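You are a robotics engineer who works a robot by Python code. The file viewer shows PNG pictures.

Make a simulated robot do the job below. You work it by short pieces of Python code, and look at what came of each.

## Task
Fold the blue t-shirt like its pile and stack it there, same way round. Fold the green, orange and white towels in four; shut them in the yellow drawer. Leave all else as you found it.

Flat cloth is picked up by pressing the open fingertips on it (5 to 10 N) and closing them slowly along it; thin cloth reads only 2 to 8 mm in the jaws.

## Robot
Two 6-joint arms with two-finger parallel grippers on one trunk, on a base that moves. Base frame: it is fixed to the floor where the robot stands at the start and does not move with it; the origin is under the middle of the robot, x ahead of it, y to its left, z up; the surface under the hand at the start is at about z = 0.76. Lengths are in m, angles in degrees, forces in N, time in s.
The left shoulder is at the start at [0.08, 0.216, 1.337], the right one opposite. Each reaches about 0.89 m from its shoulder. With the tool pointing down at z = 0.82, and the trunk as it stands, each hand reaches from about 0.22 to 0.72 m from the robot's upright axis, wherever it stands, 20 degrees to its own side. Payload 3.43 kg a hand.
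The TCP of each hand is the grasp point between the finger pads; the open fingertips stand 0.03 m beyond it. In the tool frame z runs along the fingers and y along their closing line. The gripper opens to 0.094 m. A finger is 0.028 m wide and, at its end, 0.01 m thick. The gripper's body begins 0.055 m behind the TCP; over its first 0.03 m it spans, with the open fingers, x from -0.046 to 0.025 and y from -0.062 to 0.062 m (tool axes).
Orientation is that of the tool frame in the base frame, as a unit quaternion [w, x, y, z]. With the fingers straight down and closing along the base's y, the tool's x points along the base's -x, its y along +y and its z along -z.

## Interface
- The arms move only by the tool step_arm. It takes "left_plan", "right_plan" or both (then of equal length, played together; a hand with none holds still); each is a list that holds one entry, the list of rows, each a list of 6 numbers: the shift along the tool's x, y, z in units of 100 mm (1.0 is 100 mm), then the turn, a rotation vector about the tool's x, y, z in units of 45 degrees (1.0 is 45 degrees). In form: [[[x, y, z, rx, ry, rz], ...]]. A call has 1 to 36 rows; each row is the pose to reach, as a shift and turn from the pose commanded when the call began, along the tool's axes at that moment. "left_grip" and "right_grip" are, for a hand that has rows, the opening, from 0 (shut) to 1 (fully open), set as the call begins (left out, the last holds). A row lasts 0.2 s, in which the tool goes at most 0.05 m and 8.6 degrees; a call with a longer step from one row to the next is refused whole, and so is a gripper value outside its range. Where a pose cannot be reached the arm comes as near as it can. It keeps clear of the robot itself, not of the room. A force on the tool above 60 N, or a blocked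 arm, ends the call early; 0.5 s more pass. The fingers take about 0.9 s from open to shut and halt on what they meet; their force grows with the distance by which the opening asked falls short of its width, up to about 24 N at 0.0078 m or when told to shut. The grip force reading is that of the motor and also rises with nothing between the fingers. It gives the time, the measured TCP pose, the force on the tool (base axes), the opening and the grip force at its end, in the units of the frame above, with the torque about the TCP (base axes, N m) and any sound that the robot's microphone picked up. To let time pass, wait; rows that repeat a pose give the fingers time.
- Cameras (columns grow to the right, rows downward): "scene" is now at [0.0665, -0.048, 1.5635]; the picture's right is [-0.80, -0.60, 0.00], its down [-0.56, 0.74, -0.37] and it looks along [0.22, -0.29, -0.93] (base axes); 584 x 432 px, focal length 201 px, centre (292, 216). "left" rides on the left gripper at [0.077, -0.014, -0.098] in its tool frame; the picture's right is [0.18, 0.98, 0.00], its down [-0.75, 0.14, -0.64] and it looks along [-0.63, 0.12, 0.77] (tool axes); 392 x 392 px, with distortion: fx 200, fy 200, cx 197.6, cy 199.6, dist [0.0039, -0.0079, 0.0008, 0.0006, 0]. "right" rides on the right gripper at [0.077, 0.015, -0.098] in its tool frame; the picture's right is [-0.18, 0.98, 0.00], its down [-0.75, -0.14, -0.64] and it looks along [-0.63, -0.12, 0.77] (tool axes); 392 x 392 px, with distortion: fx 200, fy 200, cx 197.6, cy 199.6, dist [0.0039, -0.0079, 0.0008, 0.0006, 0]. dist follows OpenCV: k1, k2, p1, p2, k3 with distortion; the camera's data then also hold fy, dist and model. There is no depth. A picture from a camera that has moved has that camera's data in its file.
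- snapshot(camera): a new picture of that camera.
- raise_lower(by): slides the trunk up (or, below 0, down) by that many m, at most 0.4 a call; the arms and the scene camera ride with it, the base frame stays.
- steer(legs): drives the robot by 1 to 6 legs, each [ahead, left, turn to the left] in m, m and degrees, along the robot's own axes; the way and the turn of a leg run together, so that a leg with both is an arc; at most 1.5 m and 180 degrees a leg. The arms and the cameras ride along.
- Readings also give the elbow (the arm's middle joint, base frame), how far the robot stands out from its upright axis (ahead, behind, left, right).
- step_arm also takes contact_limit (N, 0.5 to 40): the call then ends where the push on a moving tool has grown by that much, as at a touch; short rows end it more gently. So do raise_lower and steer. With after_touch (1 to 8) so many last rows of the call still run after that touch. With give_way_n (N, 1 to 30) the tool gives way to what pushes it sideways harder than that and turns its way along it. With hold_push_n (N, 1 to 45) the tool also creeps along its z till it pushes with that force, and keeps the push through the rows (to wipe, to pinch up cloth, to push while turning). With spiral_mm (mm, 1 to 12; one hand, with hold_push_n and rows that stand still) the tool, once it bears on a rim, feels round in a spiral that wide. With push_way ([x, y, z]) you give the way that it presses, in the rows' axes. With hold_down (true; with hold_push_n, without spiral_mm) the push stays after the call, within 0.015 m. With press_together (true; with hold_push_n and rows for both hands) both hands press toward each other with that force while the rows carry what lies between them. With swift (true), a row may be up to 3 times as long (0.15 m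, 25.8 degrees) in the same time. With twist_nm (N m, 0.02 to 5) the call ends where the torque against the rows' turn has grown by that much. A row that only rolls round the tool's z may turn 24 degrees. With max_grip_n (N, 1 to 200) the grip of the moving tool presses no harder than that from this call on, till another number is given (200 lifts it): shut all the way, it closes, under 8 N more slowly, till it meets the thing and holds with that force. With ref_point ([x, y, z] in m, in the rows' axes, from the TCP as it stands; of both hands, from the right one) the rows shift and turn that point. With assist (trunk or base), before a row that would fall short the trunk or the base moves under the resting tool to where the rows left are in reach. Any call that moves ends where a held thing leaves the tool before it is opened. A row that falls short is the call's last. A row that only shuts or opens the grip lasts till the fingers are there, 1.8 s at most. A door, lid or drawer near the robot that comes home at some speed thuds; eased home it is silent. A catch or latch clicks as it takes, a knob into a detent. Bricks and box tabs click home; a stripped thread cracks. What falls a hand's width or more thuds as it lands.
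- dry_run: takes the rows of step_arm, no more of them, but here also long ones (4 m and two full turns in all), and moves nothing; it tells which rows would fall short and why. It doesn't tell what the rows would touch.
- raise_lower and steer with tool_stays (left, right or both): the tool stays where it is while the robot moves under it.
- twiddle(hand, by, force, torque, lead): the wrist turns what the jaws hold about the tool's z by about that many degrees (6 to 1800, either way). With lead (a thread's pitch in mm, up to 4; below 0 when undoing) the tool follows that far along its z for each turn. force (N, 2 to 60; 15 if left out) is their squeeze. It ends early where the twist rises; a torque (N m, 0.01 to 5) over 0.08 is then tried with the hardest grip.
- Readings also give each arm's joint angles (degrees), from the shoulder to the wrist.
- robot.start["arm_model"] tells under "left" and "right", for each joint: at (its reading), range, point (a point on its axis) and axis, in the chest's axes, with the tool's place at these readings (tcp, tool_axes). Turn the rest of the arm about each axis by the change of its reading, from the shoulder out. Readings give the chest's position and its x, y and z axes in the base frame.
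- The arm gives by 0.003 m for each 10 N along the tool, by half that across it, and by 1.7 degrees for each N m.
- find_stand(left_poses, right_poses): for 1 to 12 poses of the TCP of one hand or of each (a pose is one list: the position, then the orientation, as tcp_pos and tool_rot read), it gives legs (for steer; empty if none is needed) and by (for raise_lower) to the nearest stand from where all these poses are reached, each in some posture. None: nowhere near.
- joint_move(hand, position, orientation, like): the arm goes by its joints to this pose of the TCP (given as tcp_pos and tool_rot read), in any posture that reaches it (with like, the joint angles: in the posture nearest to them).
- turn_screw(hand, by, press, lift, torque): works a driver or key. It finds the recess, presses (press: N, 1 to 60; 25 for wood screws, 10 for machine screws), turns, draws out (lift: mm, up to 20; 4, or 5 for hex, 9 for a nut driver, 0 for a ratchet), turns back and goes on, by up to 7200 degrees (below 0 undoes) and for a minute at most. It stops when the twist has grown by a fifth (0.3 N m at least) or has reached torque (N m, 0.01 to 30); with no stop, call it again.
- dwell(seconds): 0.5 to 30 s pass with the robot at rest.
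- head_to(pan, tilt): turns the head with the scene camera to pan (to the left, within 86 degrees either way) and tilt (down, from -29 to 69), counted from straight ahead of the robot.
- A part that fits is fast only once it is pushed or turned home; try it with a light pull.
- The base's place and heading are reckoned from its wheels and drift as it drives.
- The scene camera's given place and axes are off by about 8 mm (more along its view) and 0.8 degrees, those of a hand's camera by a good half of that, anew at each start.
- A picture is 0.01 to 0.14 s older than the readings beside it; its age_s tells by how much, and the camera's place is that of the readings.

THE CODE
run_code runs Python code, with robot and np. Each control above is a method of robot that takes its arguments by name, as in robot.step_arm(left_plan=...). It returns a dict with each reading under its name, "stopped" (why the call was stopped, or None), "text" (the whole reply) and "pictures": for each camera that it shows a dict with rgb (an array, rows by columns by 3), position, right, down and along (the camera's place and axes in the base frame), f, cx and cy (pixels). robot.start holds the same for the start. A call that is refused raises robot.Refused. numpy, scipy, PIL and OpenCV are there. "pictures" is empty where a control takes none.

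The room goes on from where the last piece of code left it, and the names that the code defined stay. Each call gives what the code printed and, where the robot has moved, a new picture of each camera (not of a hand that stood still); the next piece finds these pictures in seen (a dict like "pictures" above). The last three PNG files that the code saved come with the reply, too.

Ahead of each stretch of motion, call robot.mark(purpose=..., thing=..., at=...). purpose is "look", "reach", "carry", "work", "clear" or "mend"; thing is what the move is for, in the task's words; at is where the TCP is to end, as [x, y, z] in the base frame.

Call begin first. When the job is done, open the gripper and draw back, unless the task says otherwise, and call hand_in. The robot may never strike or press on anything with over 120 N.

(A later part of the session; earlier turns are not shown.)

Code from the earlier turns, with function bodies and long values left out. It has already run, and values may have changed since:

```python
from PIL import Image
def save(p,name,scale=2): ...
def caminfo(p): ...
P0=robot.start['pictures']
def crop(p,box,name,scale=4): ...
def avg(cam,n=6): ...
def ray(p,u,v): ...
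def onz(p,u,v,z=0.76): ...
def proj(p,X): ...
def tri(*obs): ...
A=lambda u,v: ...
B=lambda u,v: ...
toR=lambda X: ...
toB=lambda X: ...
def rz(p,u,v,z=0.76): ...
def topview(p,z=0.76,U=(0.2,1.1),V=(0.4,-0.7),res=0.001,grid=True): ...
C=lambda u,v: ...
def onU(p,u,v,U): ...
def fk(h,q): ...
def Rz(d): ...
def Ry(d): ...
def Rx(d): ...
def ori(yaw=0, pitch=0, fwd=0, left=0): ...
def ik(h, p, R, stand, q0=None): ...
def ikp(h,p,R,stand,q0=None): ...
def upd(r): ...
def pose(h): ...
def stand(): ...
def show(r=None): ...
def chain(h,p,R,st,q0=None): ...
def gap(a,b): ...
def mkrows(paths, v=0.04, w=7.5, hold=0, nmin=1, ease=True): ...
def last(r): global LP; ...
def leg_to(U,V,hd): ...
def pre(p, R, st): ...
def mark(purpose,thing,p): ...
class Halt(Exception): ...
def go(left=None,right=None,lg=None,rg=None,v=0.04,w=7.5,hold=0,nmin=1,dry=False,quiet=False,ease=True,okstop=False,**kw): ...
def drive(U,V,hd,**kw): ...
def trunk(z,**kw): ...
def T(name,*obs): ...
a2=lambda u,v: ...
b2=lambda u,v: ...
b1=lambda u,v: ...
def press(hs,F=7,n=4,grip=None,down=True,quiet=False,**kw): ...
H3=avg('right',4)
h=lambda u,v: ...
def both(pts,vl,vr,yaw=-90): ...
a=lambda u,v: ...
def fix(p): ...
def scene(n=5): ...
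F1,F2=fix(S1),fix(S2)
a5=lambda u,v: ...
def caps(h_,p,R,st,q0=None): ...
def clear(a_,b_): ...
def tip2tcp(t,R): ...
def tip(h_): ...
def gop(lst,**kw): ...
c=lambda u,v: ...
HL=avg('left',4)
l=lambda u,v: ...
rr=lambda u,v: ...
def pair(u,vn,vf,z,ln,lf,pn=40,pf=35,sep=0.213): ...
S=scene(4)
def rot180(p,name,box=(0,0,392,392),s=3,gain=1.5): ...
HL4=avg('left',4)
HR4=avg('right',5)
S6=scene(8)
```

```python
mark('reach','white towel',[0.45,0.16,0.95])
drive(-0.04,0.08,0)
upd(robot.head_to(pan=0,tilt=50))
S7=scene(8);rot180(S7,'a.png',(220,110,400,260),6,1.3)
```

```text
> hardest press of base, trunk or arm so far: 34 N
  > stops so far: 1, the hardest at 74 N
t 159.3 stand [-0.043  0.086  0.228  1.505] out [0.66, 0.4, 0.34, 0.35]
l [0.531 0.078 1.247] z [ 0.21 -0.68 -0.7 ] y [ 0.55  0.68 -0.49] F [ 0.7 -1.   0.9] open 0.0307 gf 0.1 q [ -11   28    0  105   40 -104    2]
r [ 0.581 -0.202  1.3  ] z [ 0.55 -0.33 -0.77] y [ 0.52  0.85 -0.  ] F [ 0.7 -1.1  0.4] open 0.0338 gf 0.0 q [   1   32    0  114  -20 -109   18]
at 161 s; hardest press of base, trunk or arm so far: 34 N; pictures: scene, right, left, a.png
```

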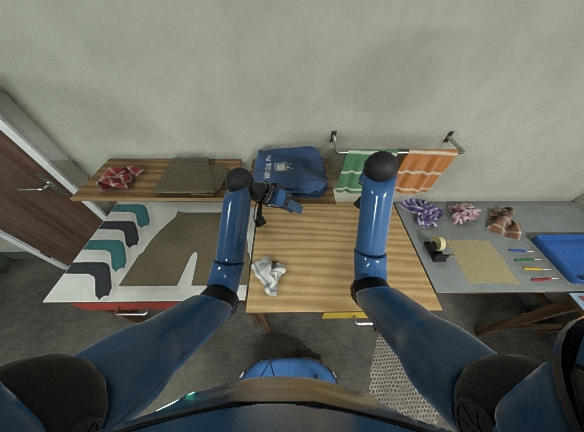

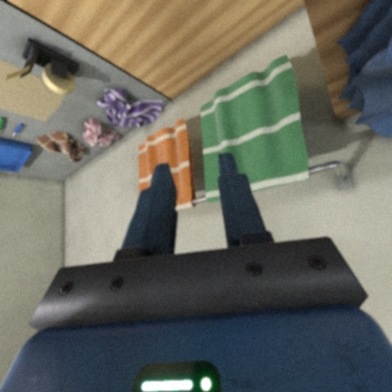

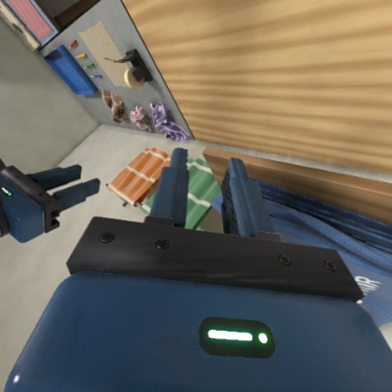

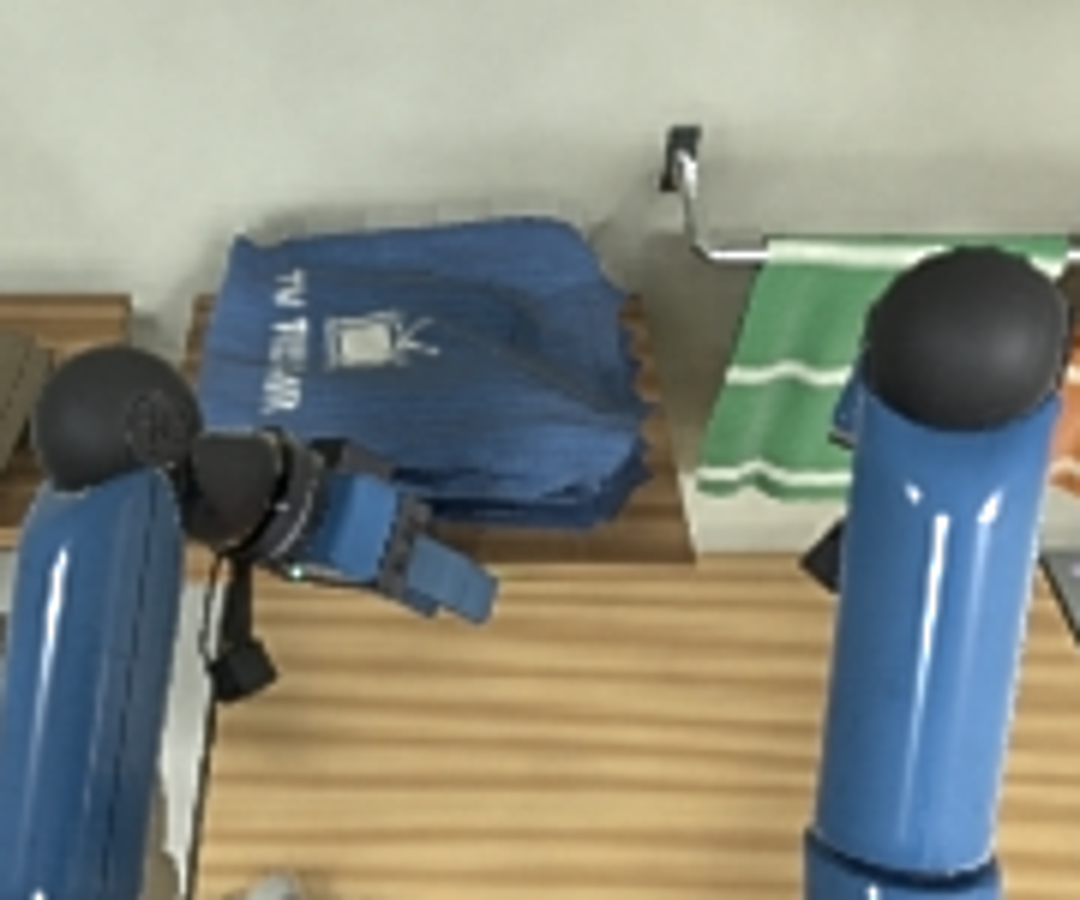

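```python
mark('reach','white towel',[0.53,0.17,0.93])
go(left=[([0.52,0.14,1.16],ori(-15,15,0,-12)),([0.54,0.18,1.06],ori(0,0))],right=[([0.54,-0.14,1.18],ori(20,15,12)),([0.50,-0.02,1.05],ori(75,0))],lg=0.6,rg=0.6,quiet=True)
trunk(1.37)
WL=avg('left',4);WR=avg('right',4);SW=scene(6)
rot180(WL,'a.png',(0,0,392,260),3,1.1);rot180(WR,'b.png',(0,0,392,260),3,1.2)
```

```text
> hardest press of base, trunk or arm so far: 34 N
  > stops so far: 1, the hardest at 74 N
t 166.9 stand [-0.043  0.085  0.223  1.371] out [0.63, 0.4, 0.34, 0.35]
l [0.541 0.18  0.925] z [ 0. -0. -1.] y [ 0.  1. -0.] F [0.6 0.6 0. ] open 0.0566 gf 0.1 q [ -14   28    0   79    0 -108   13]
r [ 0.5   -0.02   0.916] z [-0.  0. -1.] y [-0.97  0.26  0.  ] F [0.4 0.7 1.5] open 0.0568 gf 0.2 q [ -13   21    0   89    0 -110  -62]
at 167 s; hardest press of base, trunk or arm so far: 34 N; pictures: scene, right, left, a.png, b.png
```

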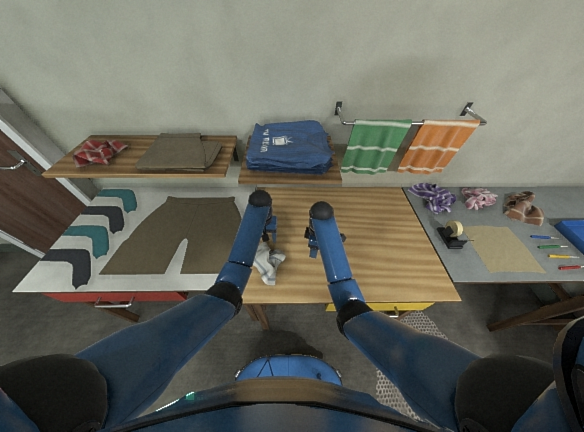

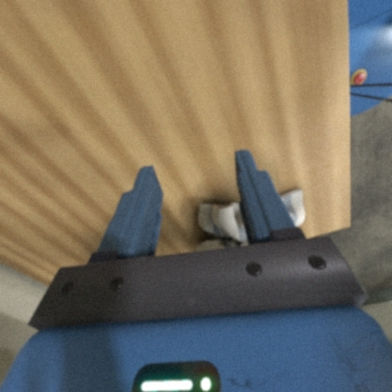

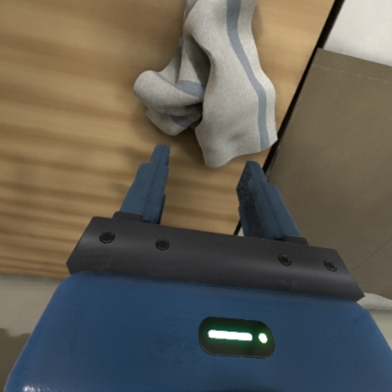

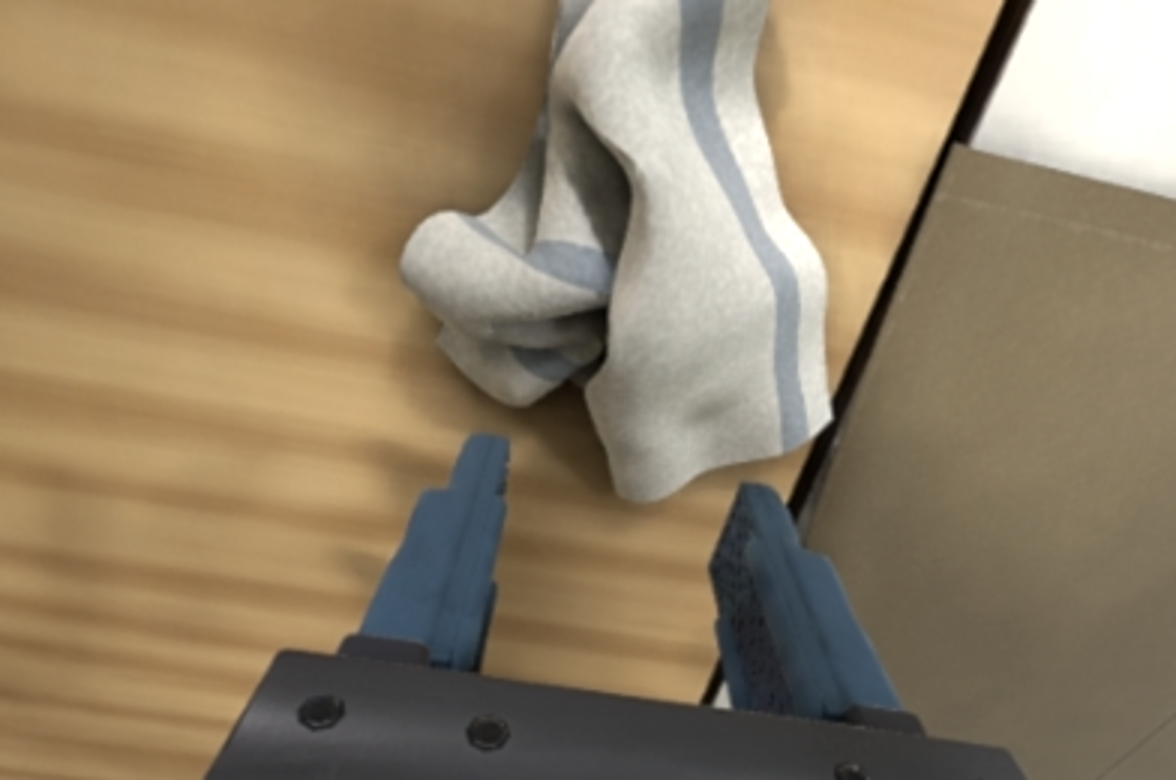

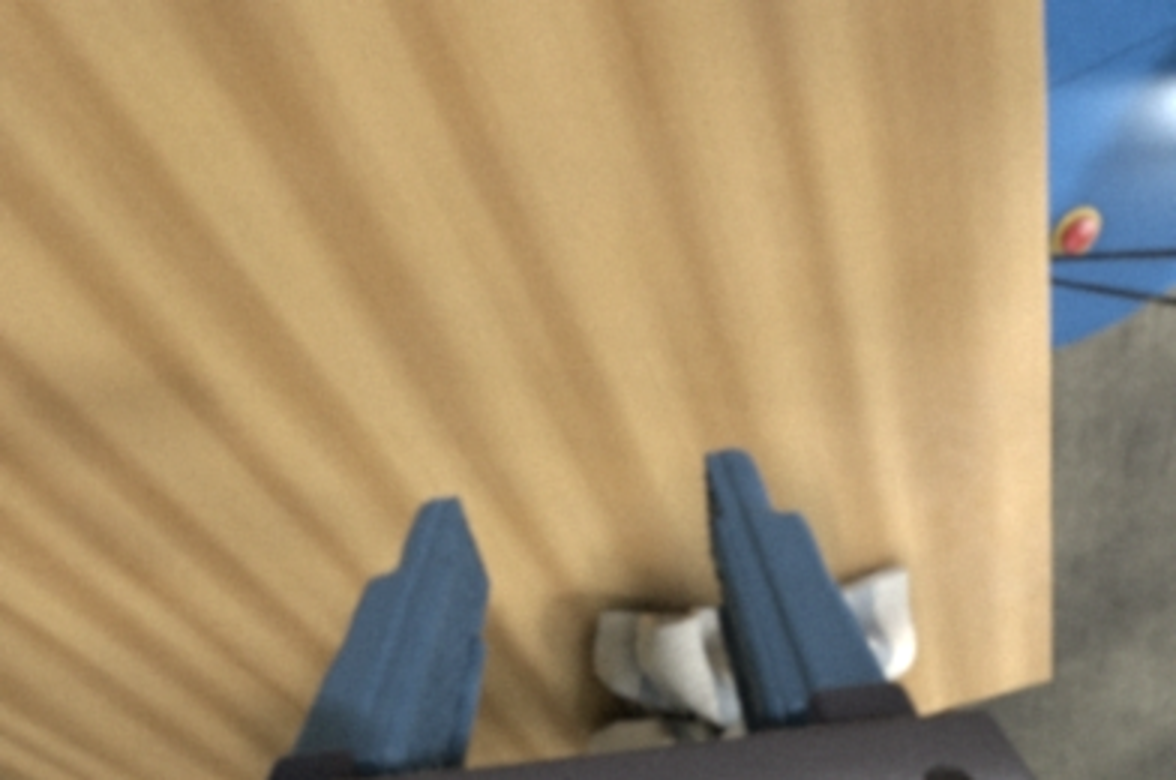

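```python
Image.fromarray(topview(WL,0.77,U=(0.36,0.66),V=(0.35,0.05),res=0.0003)).save('a.png')
Image.fromarray(topview(P0['left'],0.77,U=(0.36,0.66),V=(0.35,0.05),res=0.0003)).save('b.png')
Image.fromarray(topview(S7,0.77,U=(0.36,0.66),V=(0.35,0.05),res=0.0003)).save('c.png')
T('A',(P0['left'],815/2.5,62/2.5),(WR,905/3,568/3))
print(rz(P0['left'],815/2.5,62/2.5,0.763),rz(WR,905/3,568/3,0.763),'B',rz(WL,833/3,415/3,0.765),rz(WL,833/3,415/3,0.785))
print('table',rz(WL,960/3,100/3),rz(WL,715/3,670/3),'trousers',rz(WL,955/3,145/3),'corner',rz(WR,1051/3,680/3))
```

```text
A [0.406 0.136 0.777] [0.0017, 0.0017]
[0.4045 0.1424 0.763 ] [0.4003 0.1495 0.763 ] B [0.5512 0.2885 0.765 ] [0.5444 0.2788 0.785 ]
table [0.4418 0.285  0.76  ] [0.7231 0.2906 0.76  ] trousers [0.4534 0.2901 0.76  ] corner [0.3292 0.2827 0.76  ]
at 167 s; hardest press of base, trunk or arm so far: 34 N; pictures: a.png, b.png, c.png
```

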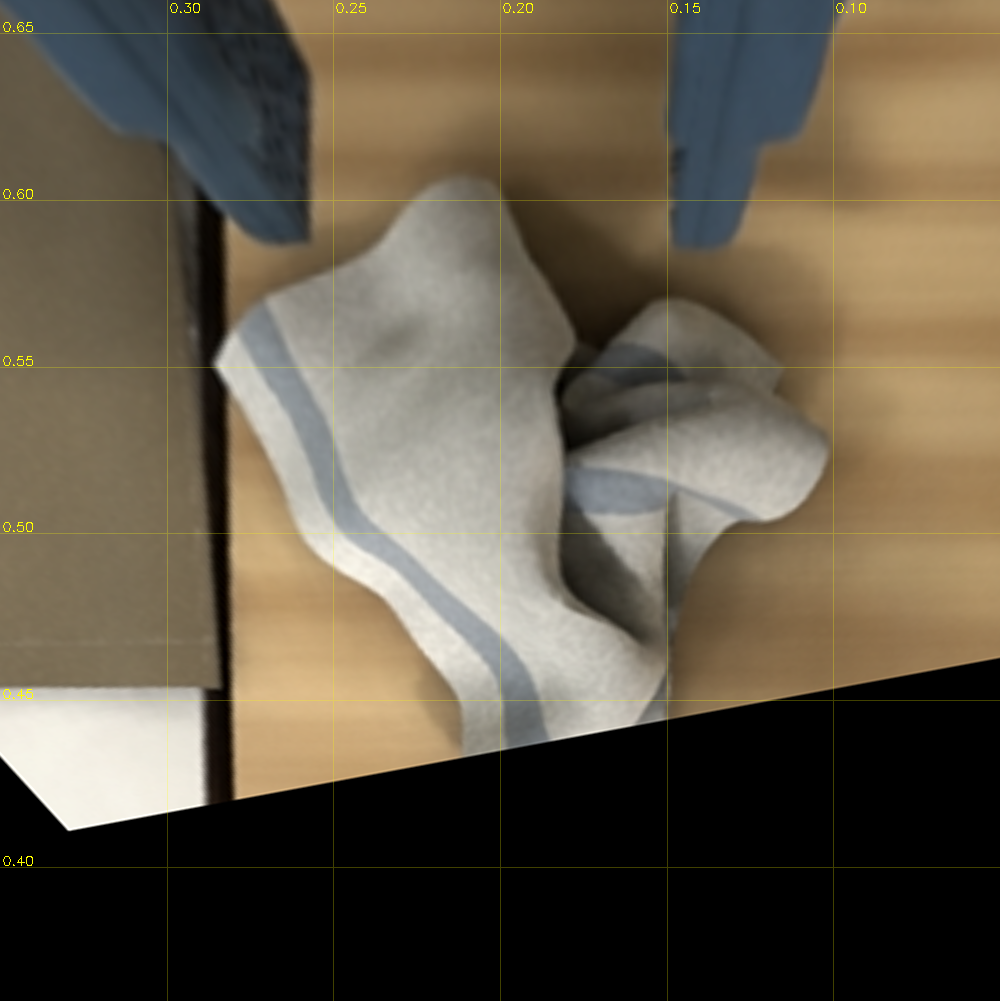

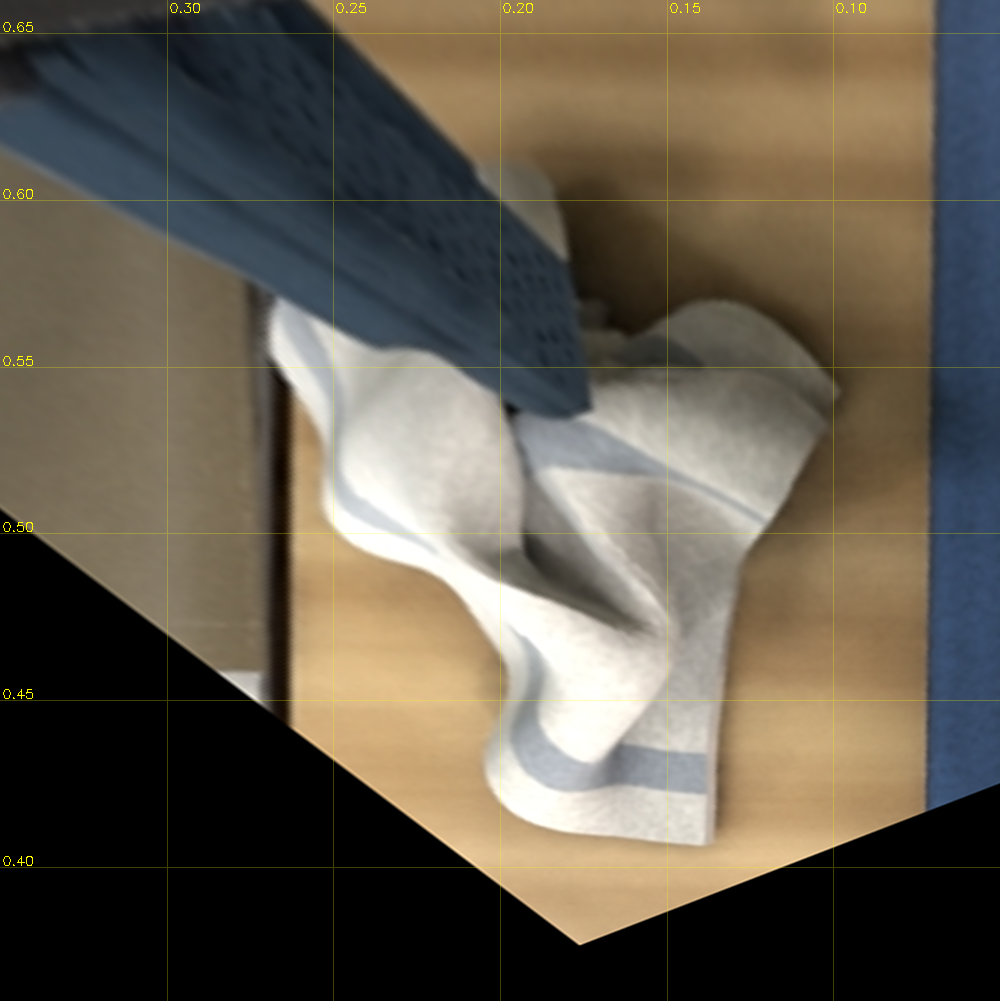

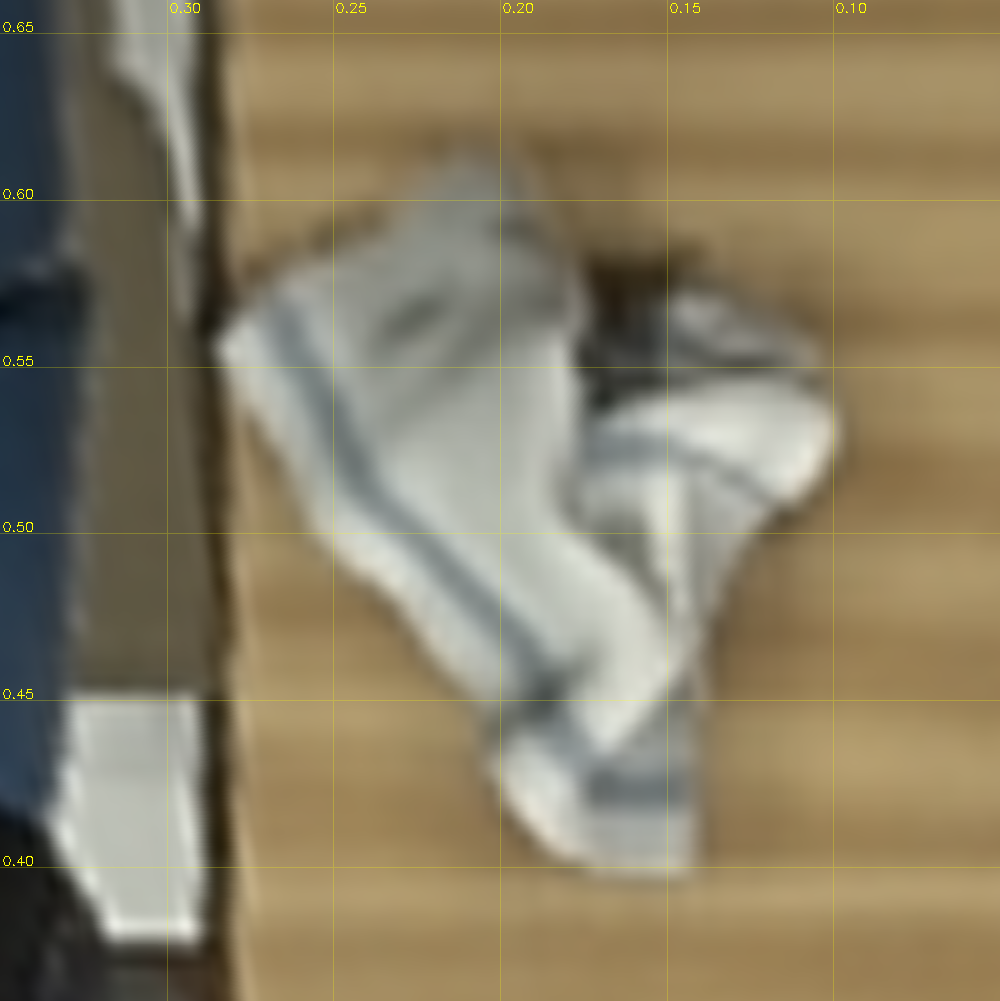

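```python
RA=ori(85,18);RB=ori(-153,8)
tA=np.array([0.419,0.166,0.765]);tB=np.array([0.541,0.249,0.765])
mark('reach','white towel',tip2tcp(tB,RB))
m=dict(left=[([0.55,0.24,0.89],ori(-75,3)),(tip2tcp(tB+[0,0,0.045],RB),RB)],right=[([0.45,0.05,0.88],ori(80,10)),(tip2tcp(tA+[0,0,0.045],RA),RA)])
go(**m,lg=0.44,rg=0.38)
WL2=avg('left',4);WR2=avg('right',4)
rot180(WL2,'a.png',(0,0,392,260),3,1.1);rot180(WR2,'b.png',(0,0,392,260),3,1.2)
```

```text
> left joints allow a turn about the tool's z of: [20.0, -320.0]
  > right joints allow a turn about the tool's z of: [220.0, -110.0]
  > hardest press of base, trunk or arm so far: 34 N
  > stops so far: 1, the hardest at 74 N
t 171.8 stand [-0.042  0.085  0.223  1.371] out [0.69, 0.4, 0.34, 0.35]
l [0.544 0.251 0.839] z [-0.12 -0.06 -0.99] y [ 0.46 -0.89 -0.  ] F [ 1.4 -0.8 -1. ] open 0.0418 gf 0.1 q [  -4   30    0   60    4  -97 -149]
r [0.418 0.157 0.838] z [ 0.03  0.31 -0.95] y [-1.    0.08 -0.  ] F [ 1.3 -1.3  0.5] open 0.0358 gf 0.1 q [-31  13   0  85  14 -87 -54]
at 172 s; hardest press of base, trunk or arm so far: 34 N; pictures: scene, right, left, a.png, b.png
```

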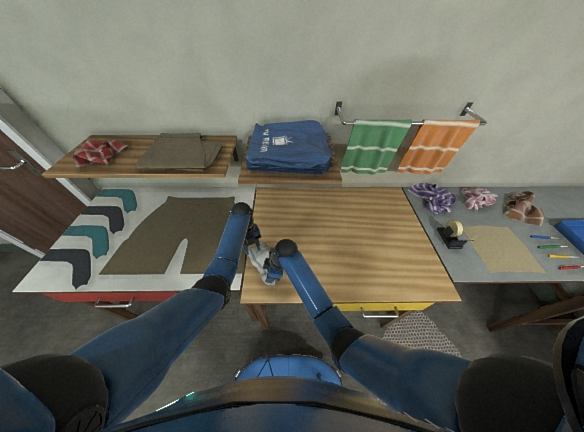

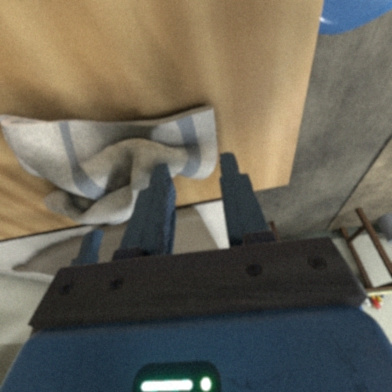

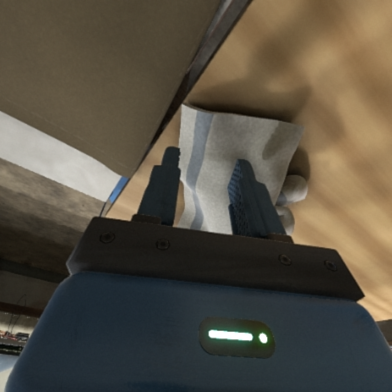

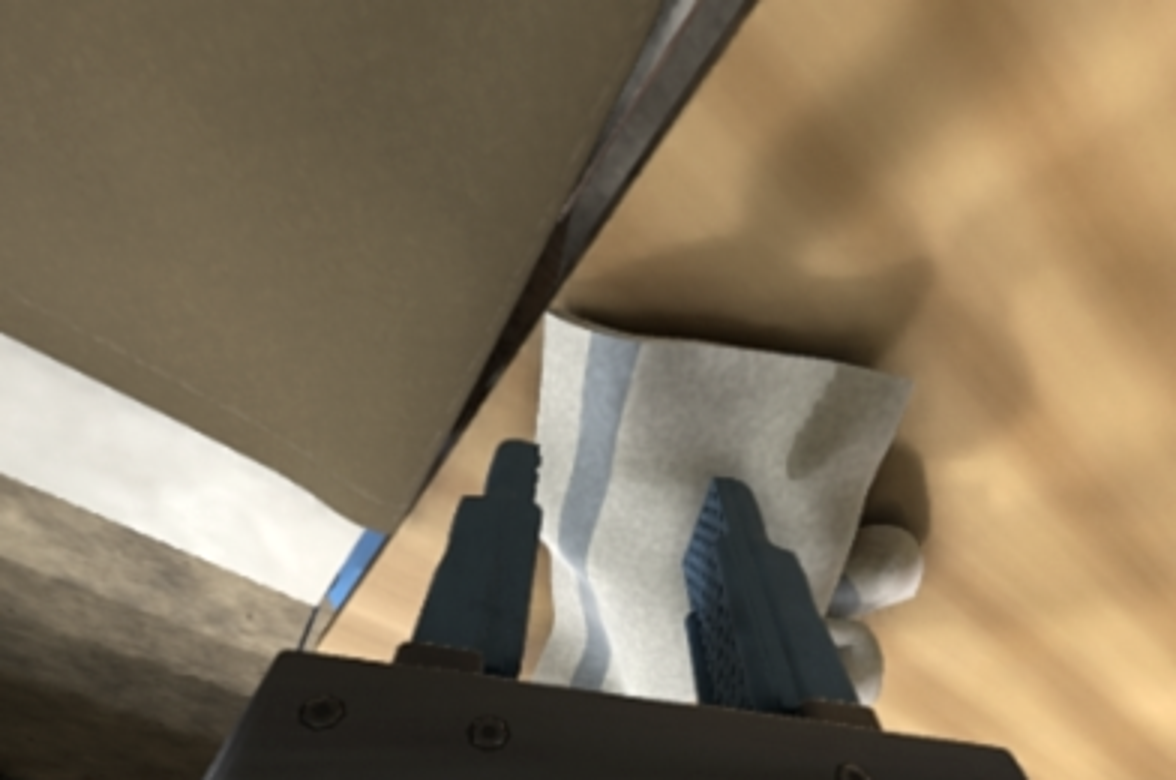

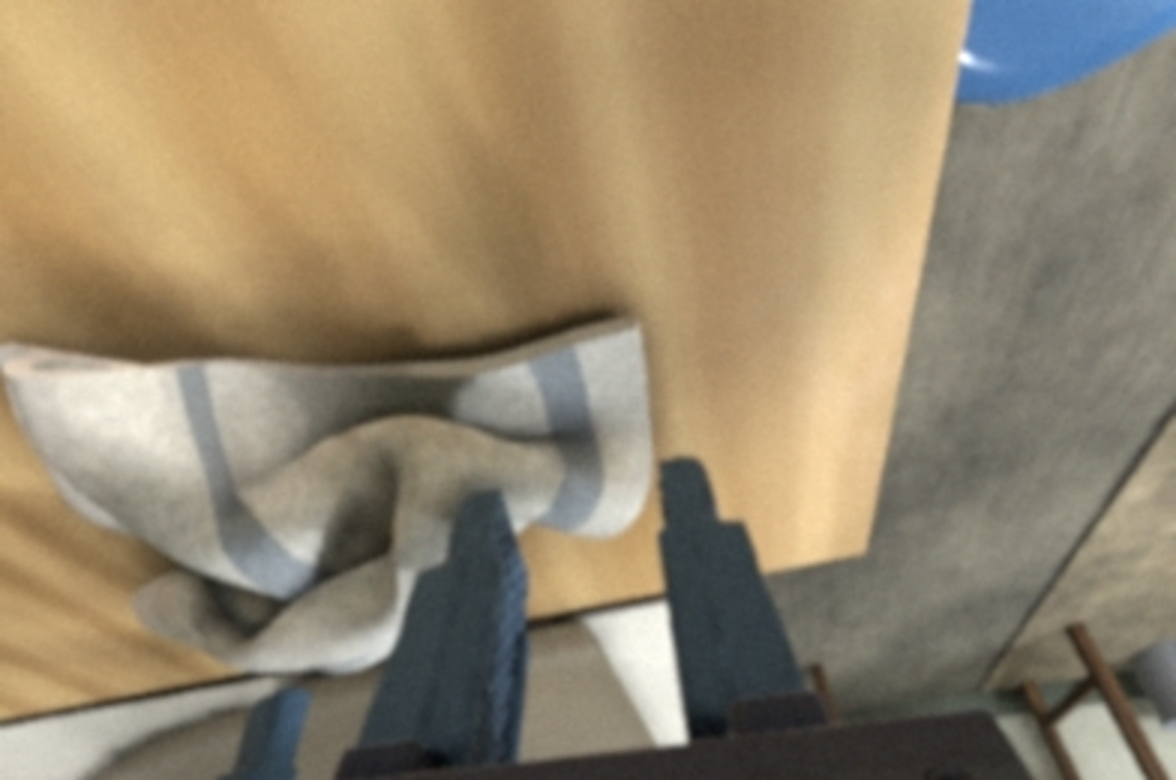

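```python
T('B',(WL2,546/3,312/3),(WL,833/3,415/3))
T('B stripe end',(WL2,615/3,338/3),(WL,795/3,447/3))
T('A',(WR2,638/3,323/3),(WR,905/3,568/3))
print(rz(WL2,546/3,312/3,0.765),rz(WR2,638/3,323/3,0.765),rz(WR2,654/3,440/3,0.765),rz(WR2,460/3,375/3,0.765))
print('table edge L',rz(WL2,600/3,230/3),rz(WL2,450/3,455/3),'corner',rz(WR2,866/3,552/3))
```

```text
B [0.553 0.282 0.77 ] [0.0057, 0.0057]
B stripe end [0.564 0.267 0.783] [0.0045, 0.0045]
A [0.399 0.153 0.76 ] [0.0002, 0.0002]
[0.5555 0.2769 0.765 ] [0.399  0.1488 0.765 ] [0.4018 0.1896 0.765 ] [0.4491 0.1498 0.765 ]
table edge L [0.5778 0.2767 0.76  ] [0.4968 0.2749 0.76  ] corner [0.326  0.2842 0.76  ]
at 172 s; hardest press of base, trunk or arm so far: 34 N; pictures: none, as the robot has not moved
```

```python
tA=np.array([0.421,0.171,0.774]);tB=np.array([0.542,0.247,0.772])
go(left=[(tip2tcp(tB,RB),RB)],right=[(tip2tcp(tA,RA),RA)],v=0.018,quiet=True)
pw=[np.sin(np.radians(13)),0,np.cos(np.radians(13))]
press(['left','right'],7,6,down=False,push_way=pw)
press(['left','right'],7,6,grip=0.0,down=False,push_way=pw)
```

```text
> left joints allow a turn about the tool's z of: [20.0, -320.0]
  > right joints allow a turn about the tool's z of: [220.0, -110.0]
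  > hardest press of base, trunk or arm so far: 34 N
  > stops so far: 1, the hardest at 74 N
t 175.6 stand [-0.044  0.085  0.217  1.371] out [0.69, 0.4, 0.34, 0.35]
l [0.546 0.248 0.802] z [-0.13 -0.07 -0.99] y [ 0.46 -0.89  0.  ] F [-2.4 -0.6  6. ] open 0.0414 gf 0.1 q [  -4   33    0   48    4  -89 -149]
r [0.42  0.161 0.799] z [ 0.04  0.31 -0.95] y [-1.    0.09 -0.01] F [-0.6 -0.7  6.5] open 0.0358 gf 0.0 q [-31  14   0  77  14 -80 -55]
  > left joints allow a turn about the tool's z of: [20.0, -320.0]
  > right joints allow a turn about the tool's z of: [220.0, -110.0]
  > hardest press of base, trunk or arm so far: 34 N
  > stops so far: 1, the hardest at 74 N
t 178.6 stand [-0.044  0.085  0.223  1.371] out [0.69, 0.4, 0.34, 0.35]
l [0.547 0.248 0.802] z [-0.13 -0.07 -0.99] y [ 0.45 -0.89  0.01] F [0.4 1.1 6.6] open 0.0104 gf 22.3 q [  -4   33    0   48    5  -88 -150]
r [0.421 0.162 0.798] z [ 0.04  0.31 -0.95] y [-1.    0.09 -0.01] F [ 2.  -0.6  8.8] open 0.0037 gf 23.8 q [-31  14   0  77  14 -79 -55]
at 179 s; hardest press of base, trunk or arm so far: 34 N; pictures: scene, right, left
```

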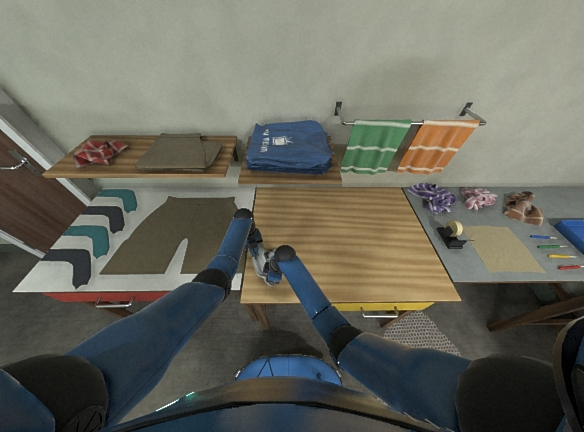

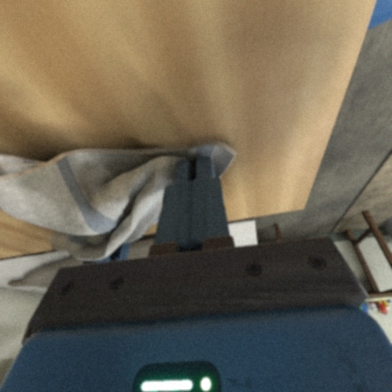

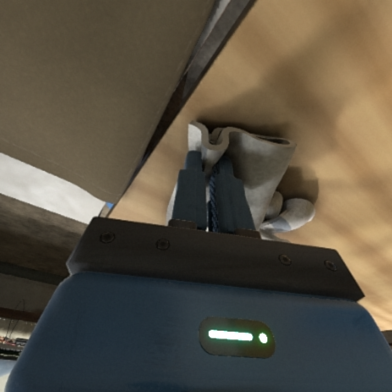

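```python
a_=avg('left',4);b_=avg('right',4)
rot180(a_,'a.png',(140,90,330,250),6,1.4);rot180(b_,'b.png',(60,100,270,260),5,1.5)
```

```text
at 179 s; hardest press of base, trunk or arm so far: 34 N; pictures: a.png, b.png
```

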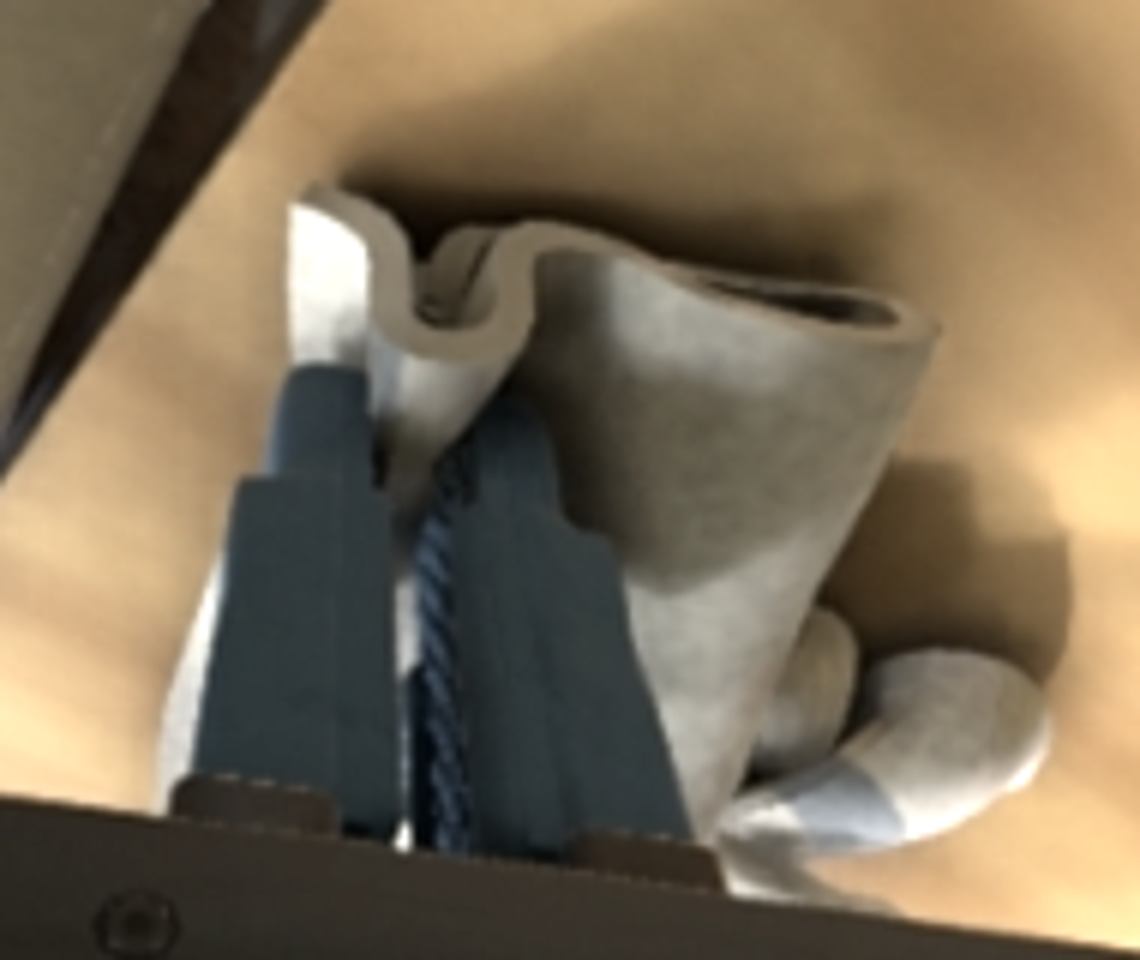

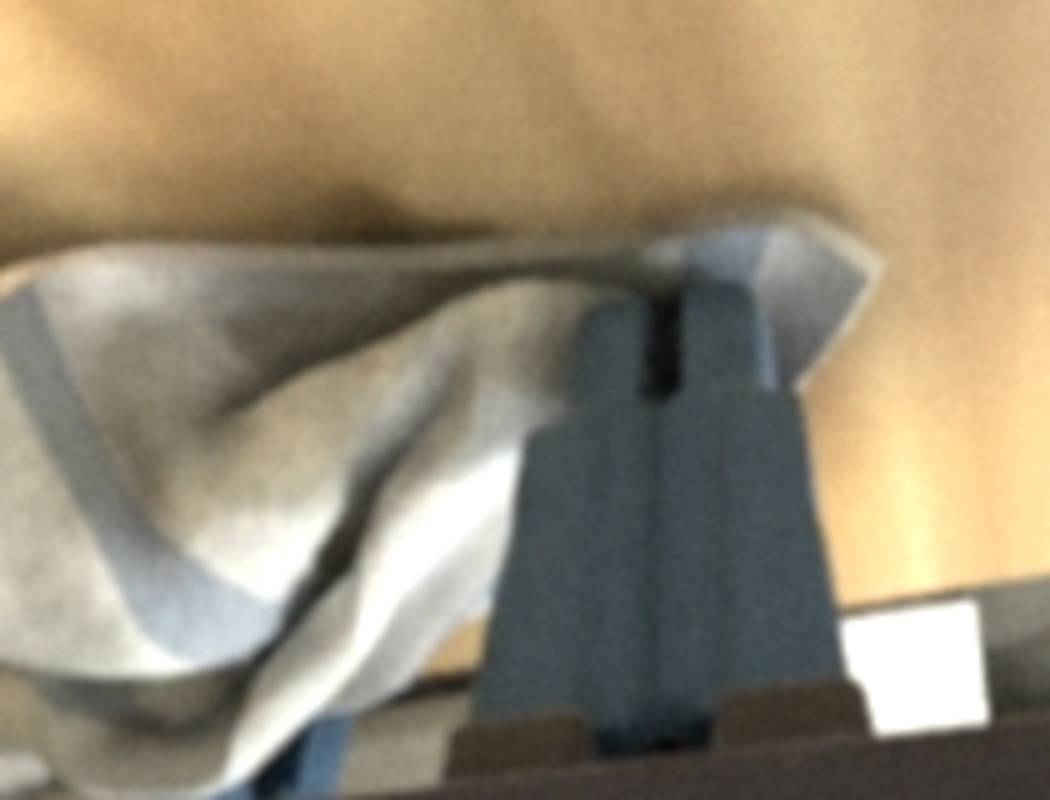

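```python
mark('work','white towel',[0.5,0.1,1.2])
tA=tip('right');tB=tip('left');print(tA,tB)
def mv(d,fw=0): 
    Ra=Ry(-fw)@RA;Rb=Ry(-fw)@RB
    return (tip2tcp(tB+d,Rb),Rb),(tip2tcp(tA+d,Ra),Ra)
P=[mv(np.array([0,-0.01,0.04])),mv(np.array([0.0,-0.06,0.16]),8),mv(np.array([0.0,-0.12,0.29]),22)]
go(left=[p[0] for p in P],right=[p[1] for p in P],v=0.03,quiet=True)
trunk(1.50)
S=scene(4);rot180(S,'a.png',(200,140,400,320),6,1.2)
```

```text
[0.4221 0.1709 0.7699] [0.5428 0.2457 0.7718]
Traceback (most recent call last):
  File "code66", line 8, in <module>
    go(left=[p[0] for p in P],right=[p[1] for p in P],v=0.03,quiet=True)
    ~~^^^^^^^^^^^^^^^^^^^^^^^^^^^^^^^^^^^^^^^^^^^^^^^^^^^^^^^^^^^^^^^^^^
  File "code9", line 10, in go
    if 'fall short' in d['text'] and 'assist' not in kw: raise Halt(d['text'])
                                                         ^^^^^^^^^^^^^^^^^^^^^
Halt: left hand would fall short: row 9, 10, 11, 12 (row 9: joint 5 at its end (1 is at the shoulder); short by 0.019 m and 2.0 degrees; the last pose is in reach with the trunk moved by 0.05 m; with assist the robot looks for a place from which the rows are in reach)
right hand would fall short: row 12 (row 12: joint 5 at its end (1 is at the shoulder); short by 0.016 m and 1.0 degrees; the last pose is in reach with the trunk moved by 0.05 m; with assist the robot looks for a place from which the rows are in reach)
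at 179 s; hardest press of base, trunk or arm so far: 34 N; pictures: scene
```

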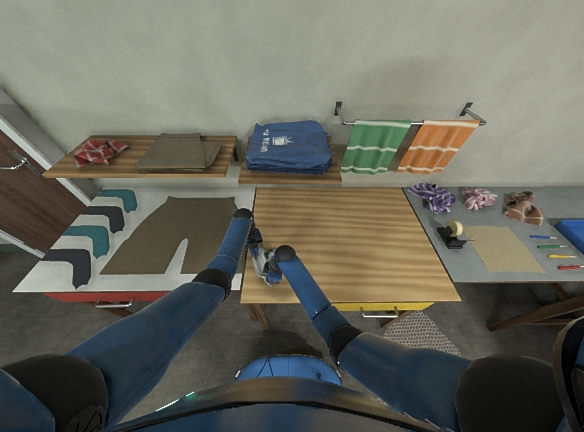

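```python
P=[mv(np.array([0,-0.01,0.04]),2),mv(np.array([-0.005,-0.06,0.16]),18),mv(np.array([-0.01,-0.12,0.27]),35)]
go(left=[p[0] for p in P],right=[p[1] for p in P],v=0.03,quiet=True)
trunk(1.50)
S=scene(4);rot180(S,'a.png',(200,140,400,320),6,1.2)
```

```text
> hardest press of base, trunk or arm so far: 34 N
  > stops so far: 1, the hardest at 74 N
t 183.7 stand [-0.043  0.085  0.223  1.499] out [0.59, 0.4, 0.34, 0.35]
l [0.518 0.127 1.193] z [ 0.47 -0.05 -0.88] y [ 0.38 -0.89  0.25] F [-0.5 -0.4  1. ] open 0.0091 gf 19.9 q [ -23   22    0  113   -8 -108 -135]
r [0.396 0.043 1.189] z [ 0.56  0.31 -0.77] y [-0.82  0.08 -0.57] F [ 0.3 -0.5 -0.1] open 0.0029 gf 23.0 q [-24  -2   0 140   3 -98 -65]
at 185 s; hardest press of base, trunk or arm so far: 34 N; pictures: scene, right, left, a.png
```

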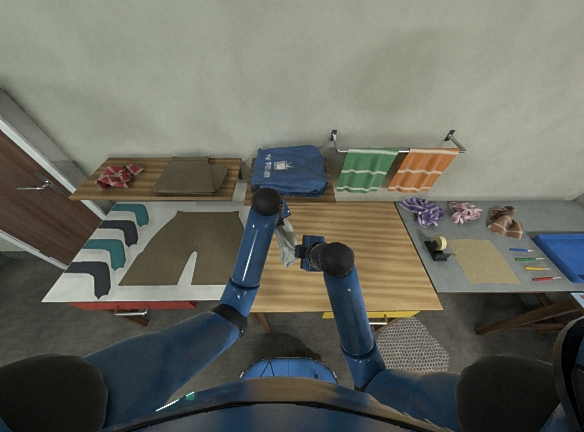

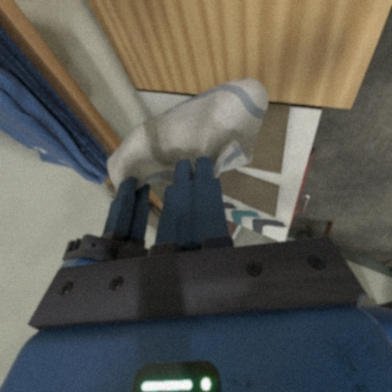

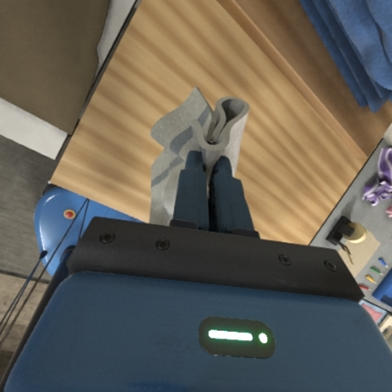

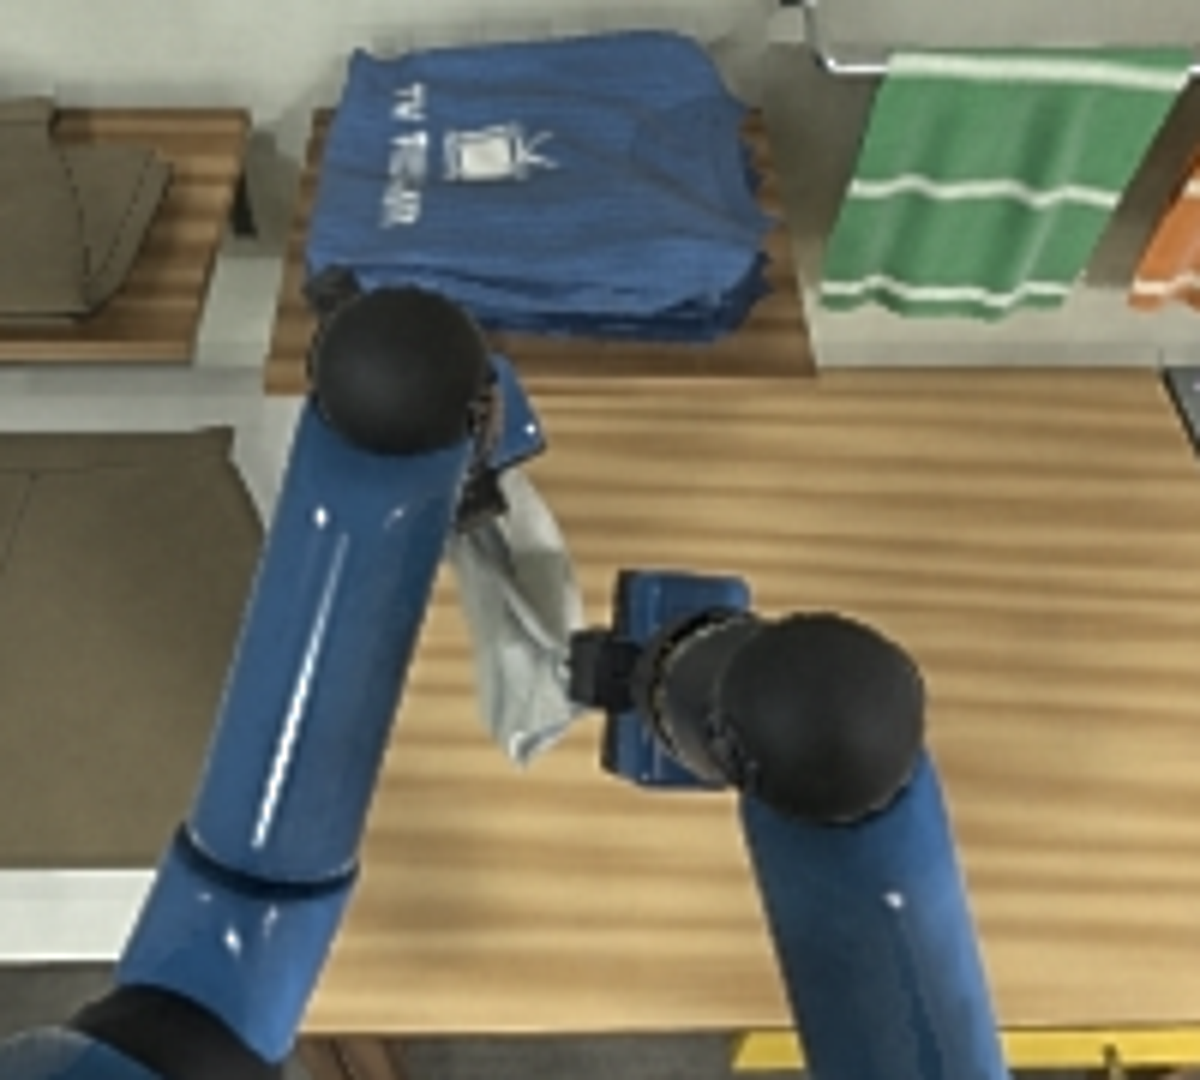

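```python
a_=avg('left',4);b_=avg('right',5)
rot180(a_,'a.png',(120,60,290,240),6,1.3);rot180(b_,'b.png',(80,55,300,215),5,1.6)
```

```text
at 186 s; hardest press of base, trunk or arm so far: 34 N; pictures: a.png, b.png
```

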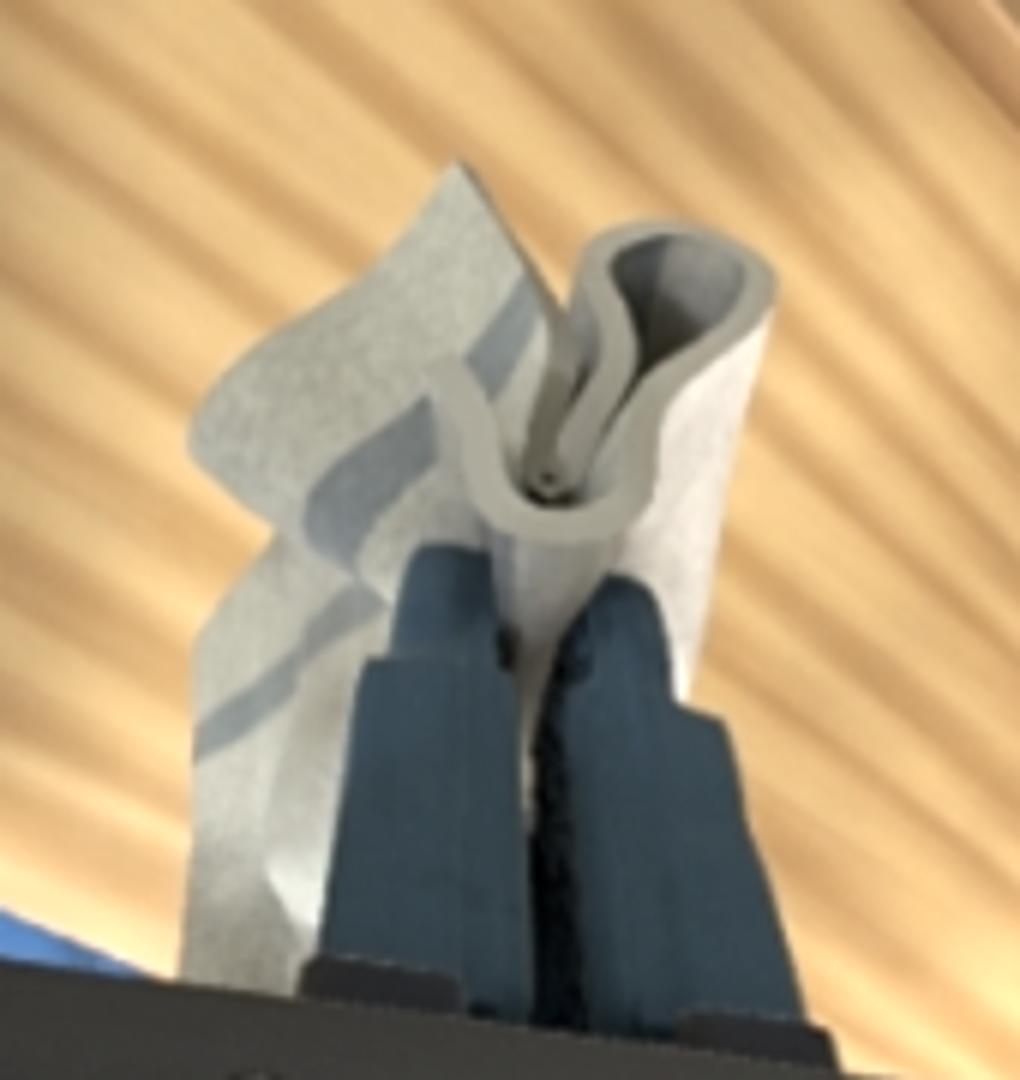

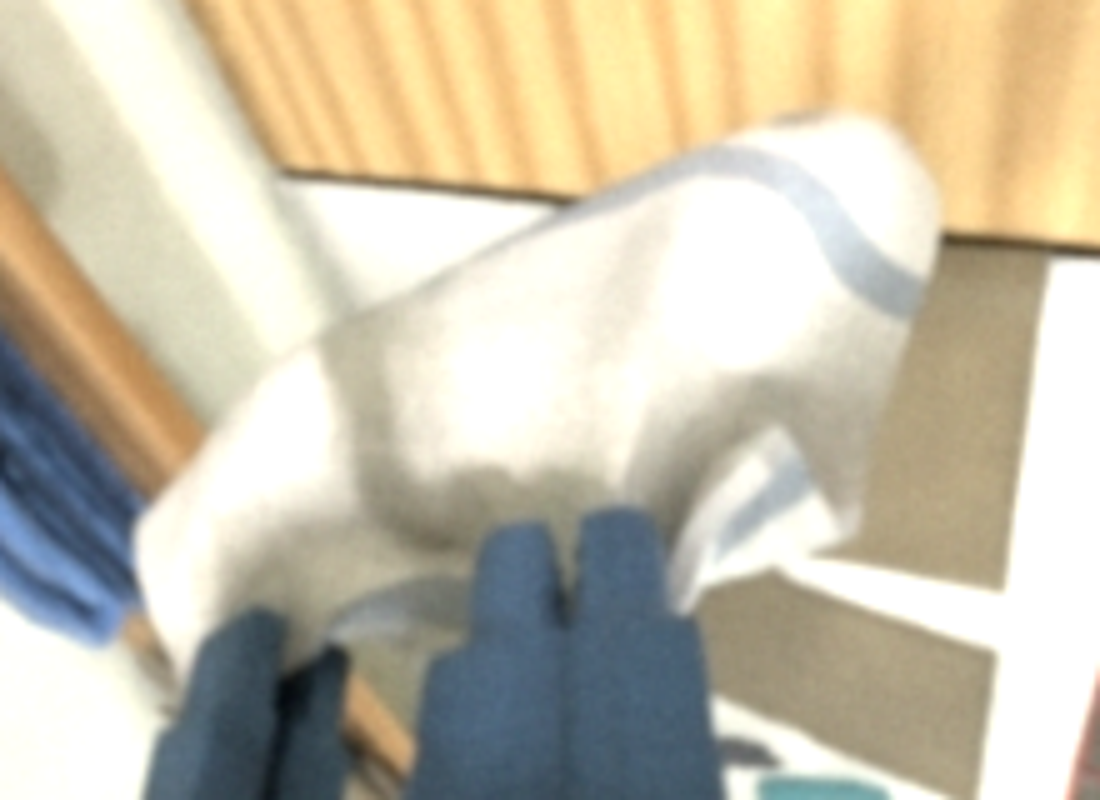

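```python
mark('work','white towel',[0.56,-0.2,0.81])
trunk(1.345)
P=[mv(np.array([0.01,-0.19,0.16]),20),mv(np.array([0.03,-0.27,0.075]),8)]
go(left=[p[0] for p in P],right=[p[1] for p in P],v=0.025,quiet=True)
drive(-0.02,-0.10,0)
S=scene(5);Image.fromarray(topview(S,0.765,U=(0.28,0.78),V=(0.3,-0.4),res=0.0006)).save('a.png')
```

```text
> hardest press of base, trunk or arm so far: 34 N
  > stops so far: 1, the hardest at 74 N
t 188.0 stand [-0.043  0.085  0.223  1.346] out [0.59, 0.4, 0.34, 0.35]
l [0.518 0.127 1.04 ] z [ 0.47 -0.05 -0.88] y [ 0.38 -0.89  0.25] F [ 1.1 -1.2  0.6] open 0.0091 gf 19.7 q [ -23   22    0  113   -8 -108 -135]
r [0.396 0.043 1.036] z [ 0.56  0.31 -0.77] y [-0.82  0.08 -0.57] F [ 0.5 -0.   2.6] open 0.0029 gf 23.0 q [-24  -2   0 140   3 -98 -65]
  > hardest press of base, trunk or arm so far: 34 N
  > stops so far: 1, the hardest at 74 N
t 193.2 stand [-0.019 -0.099 -0.04   1.345] out [0.7, 0.39, 0.36, 0.36]
l [ 0.595 -0.21   0.876] z [ 0.02 -0.06 -1.  ] y [ 0.44 -0.9   0.07] F [-1.5  0.9 -0.4] open 0.009 gf 19.3 q [ -31   50    0   35    2  -83 -124]
r [ 0.47  -0.295  0.872] z [ 0.16  0.31 -0.94] y [-0.99  0.09 -0.14] F [-0.2  1.2  1.4] open 0.0029 gf 22.6 q [   6    5    0  105   20 -102  -87]
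at 193 s; hardest press of base, trunk or arm so far: 34 N; pictures: scene, right, left, a.png
```

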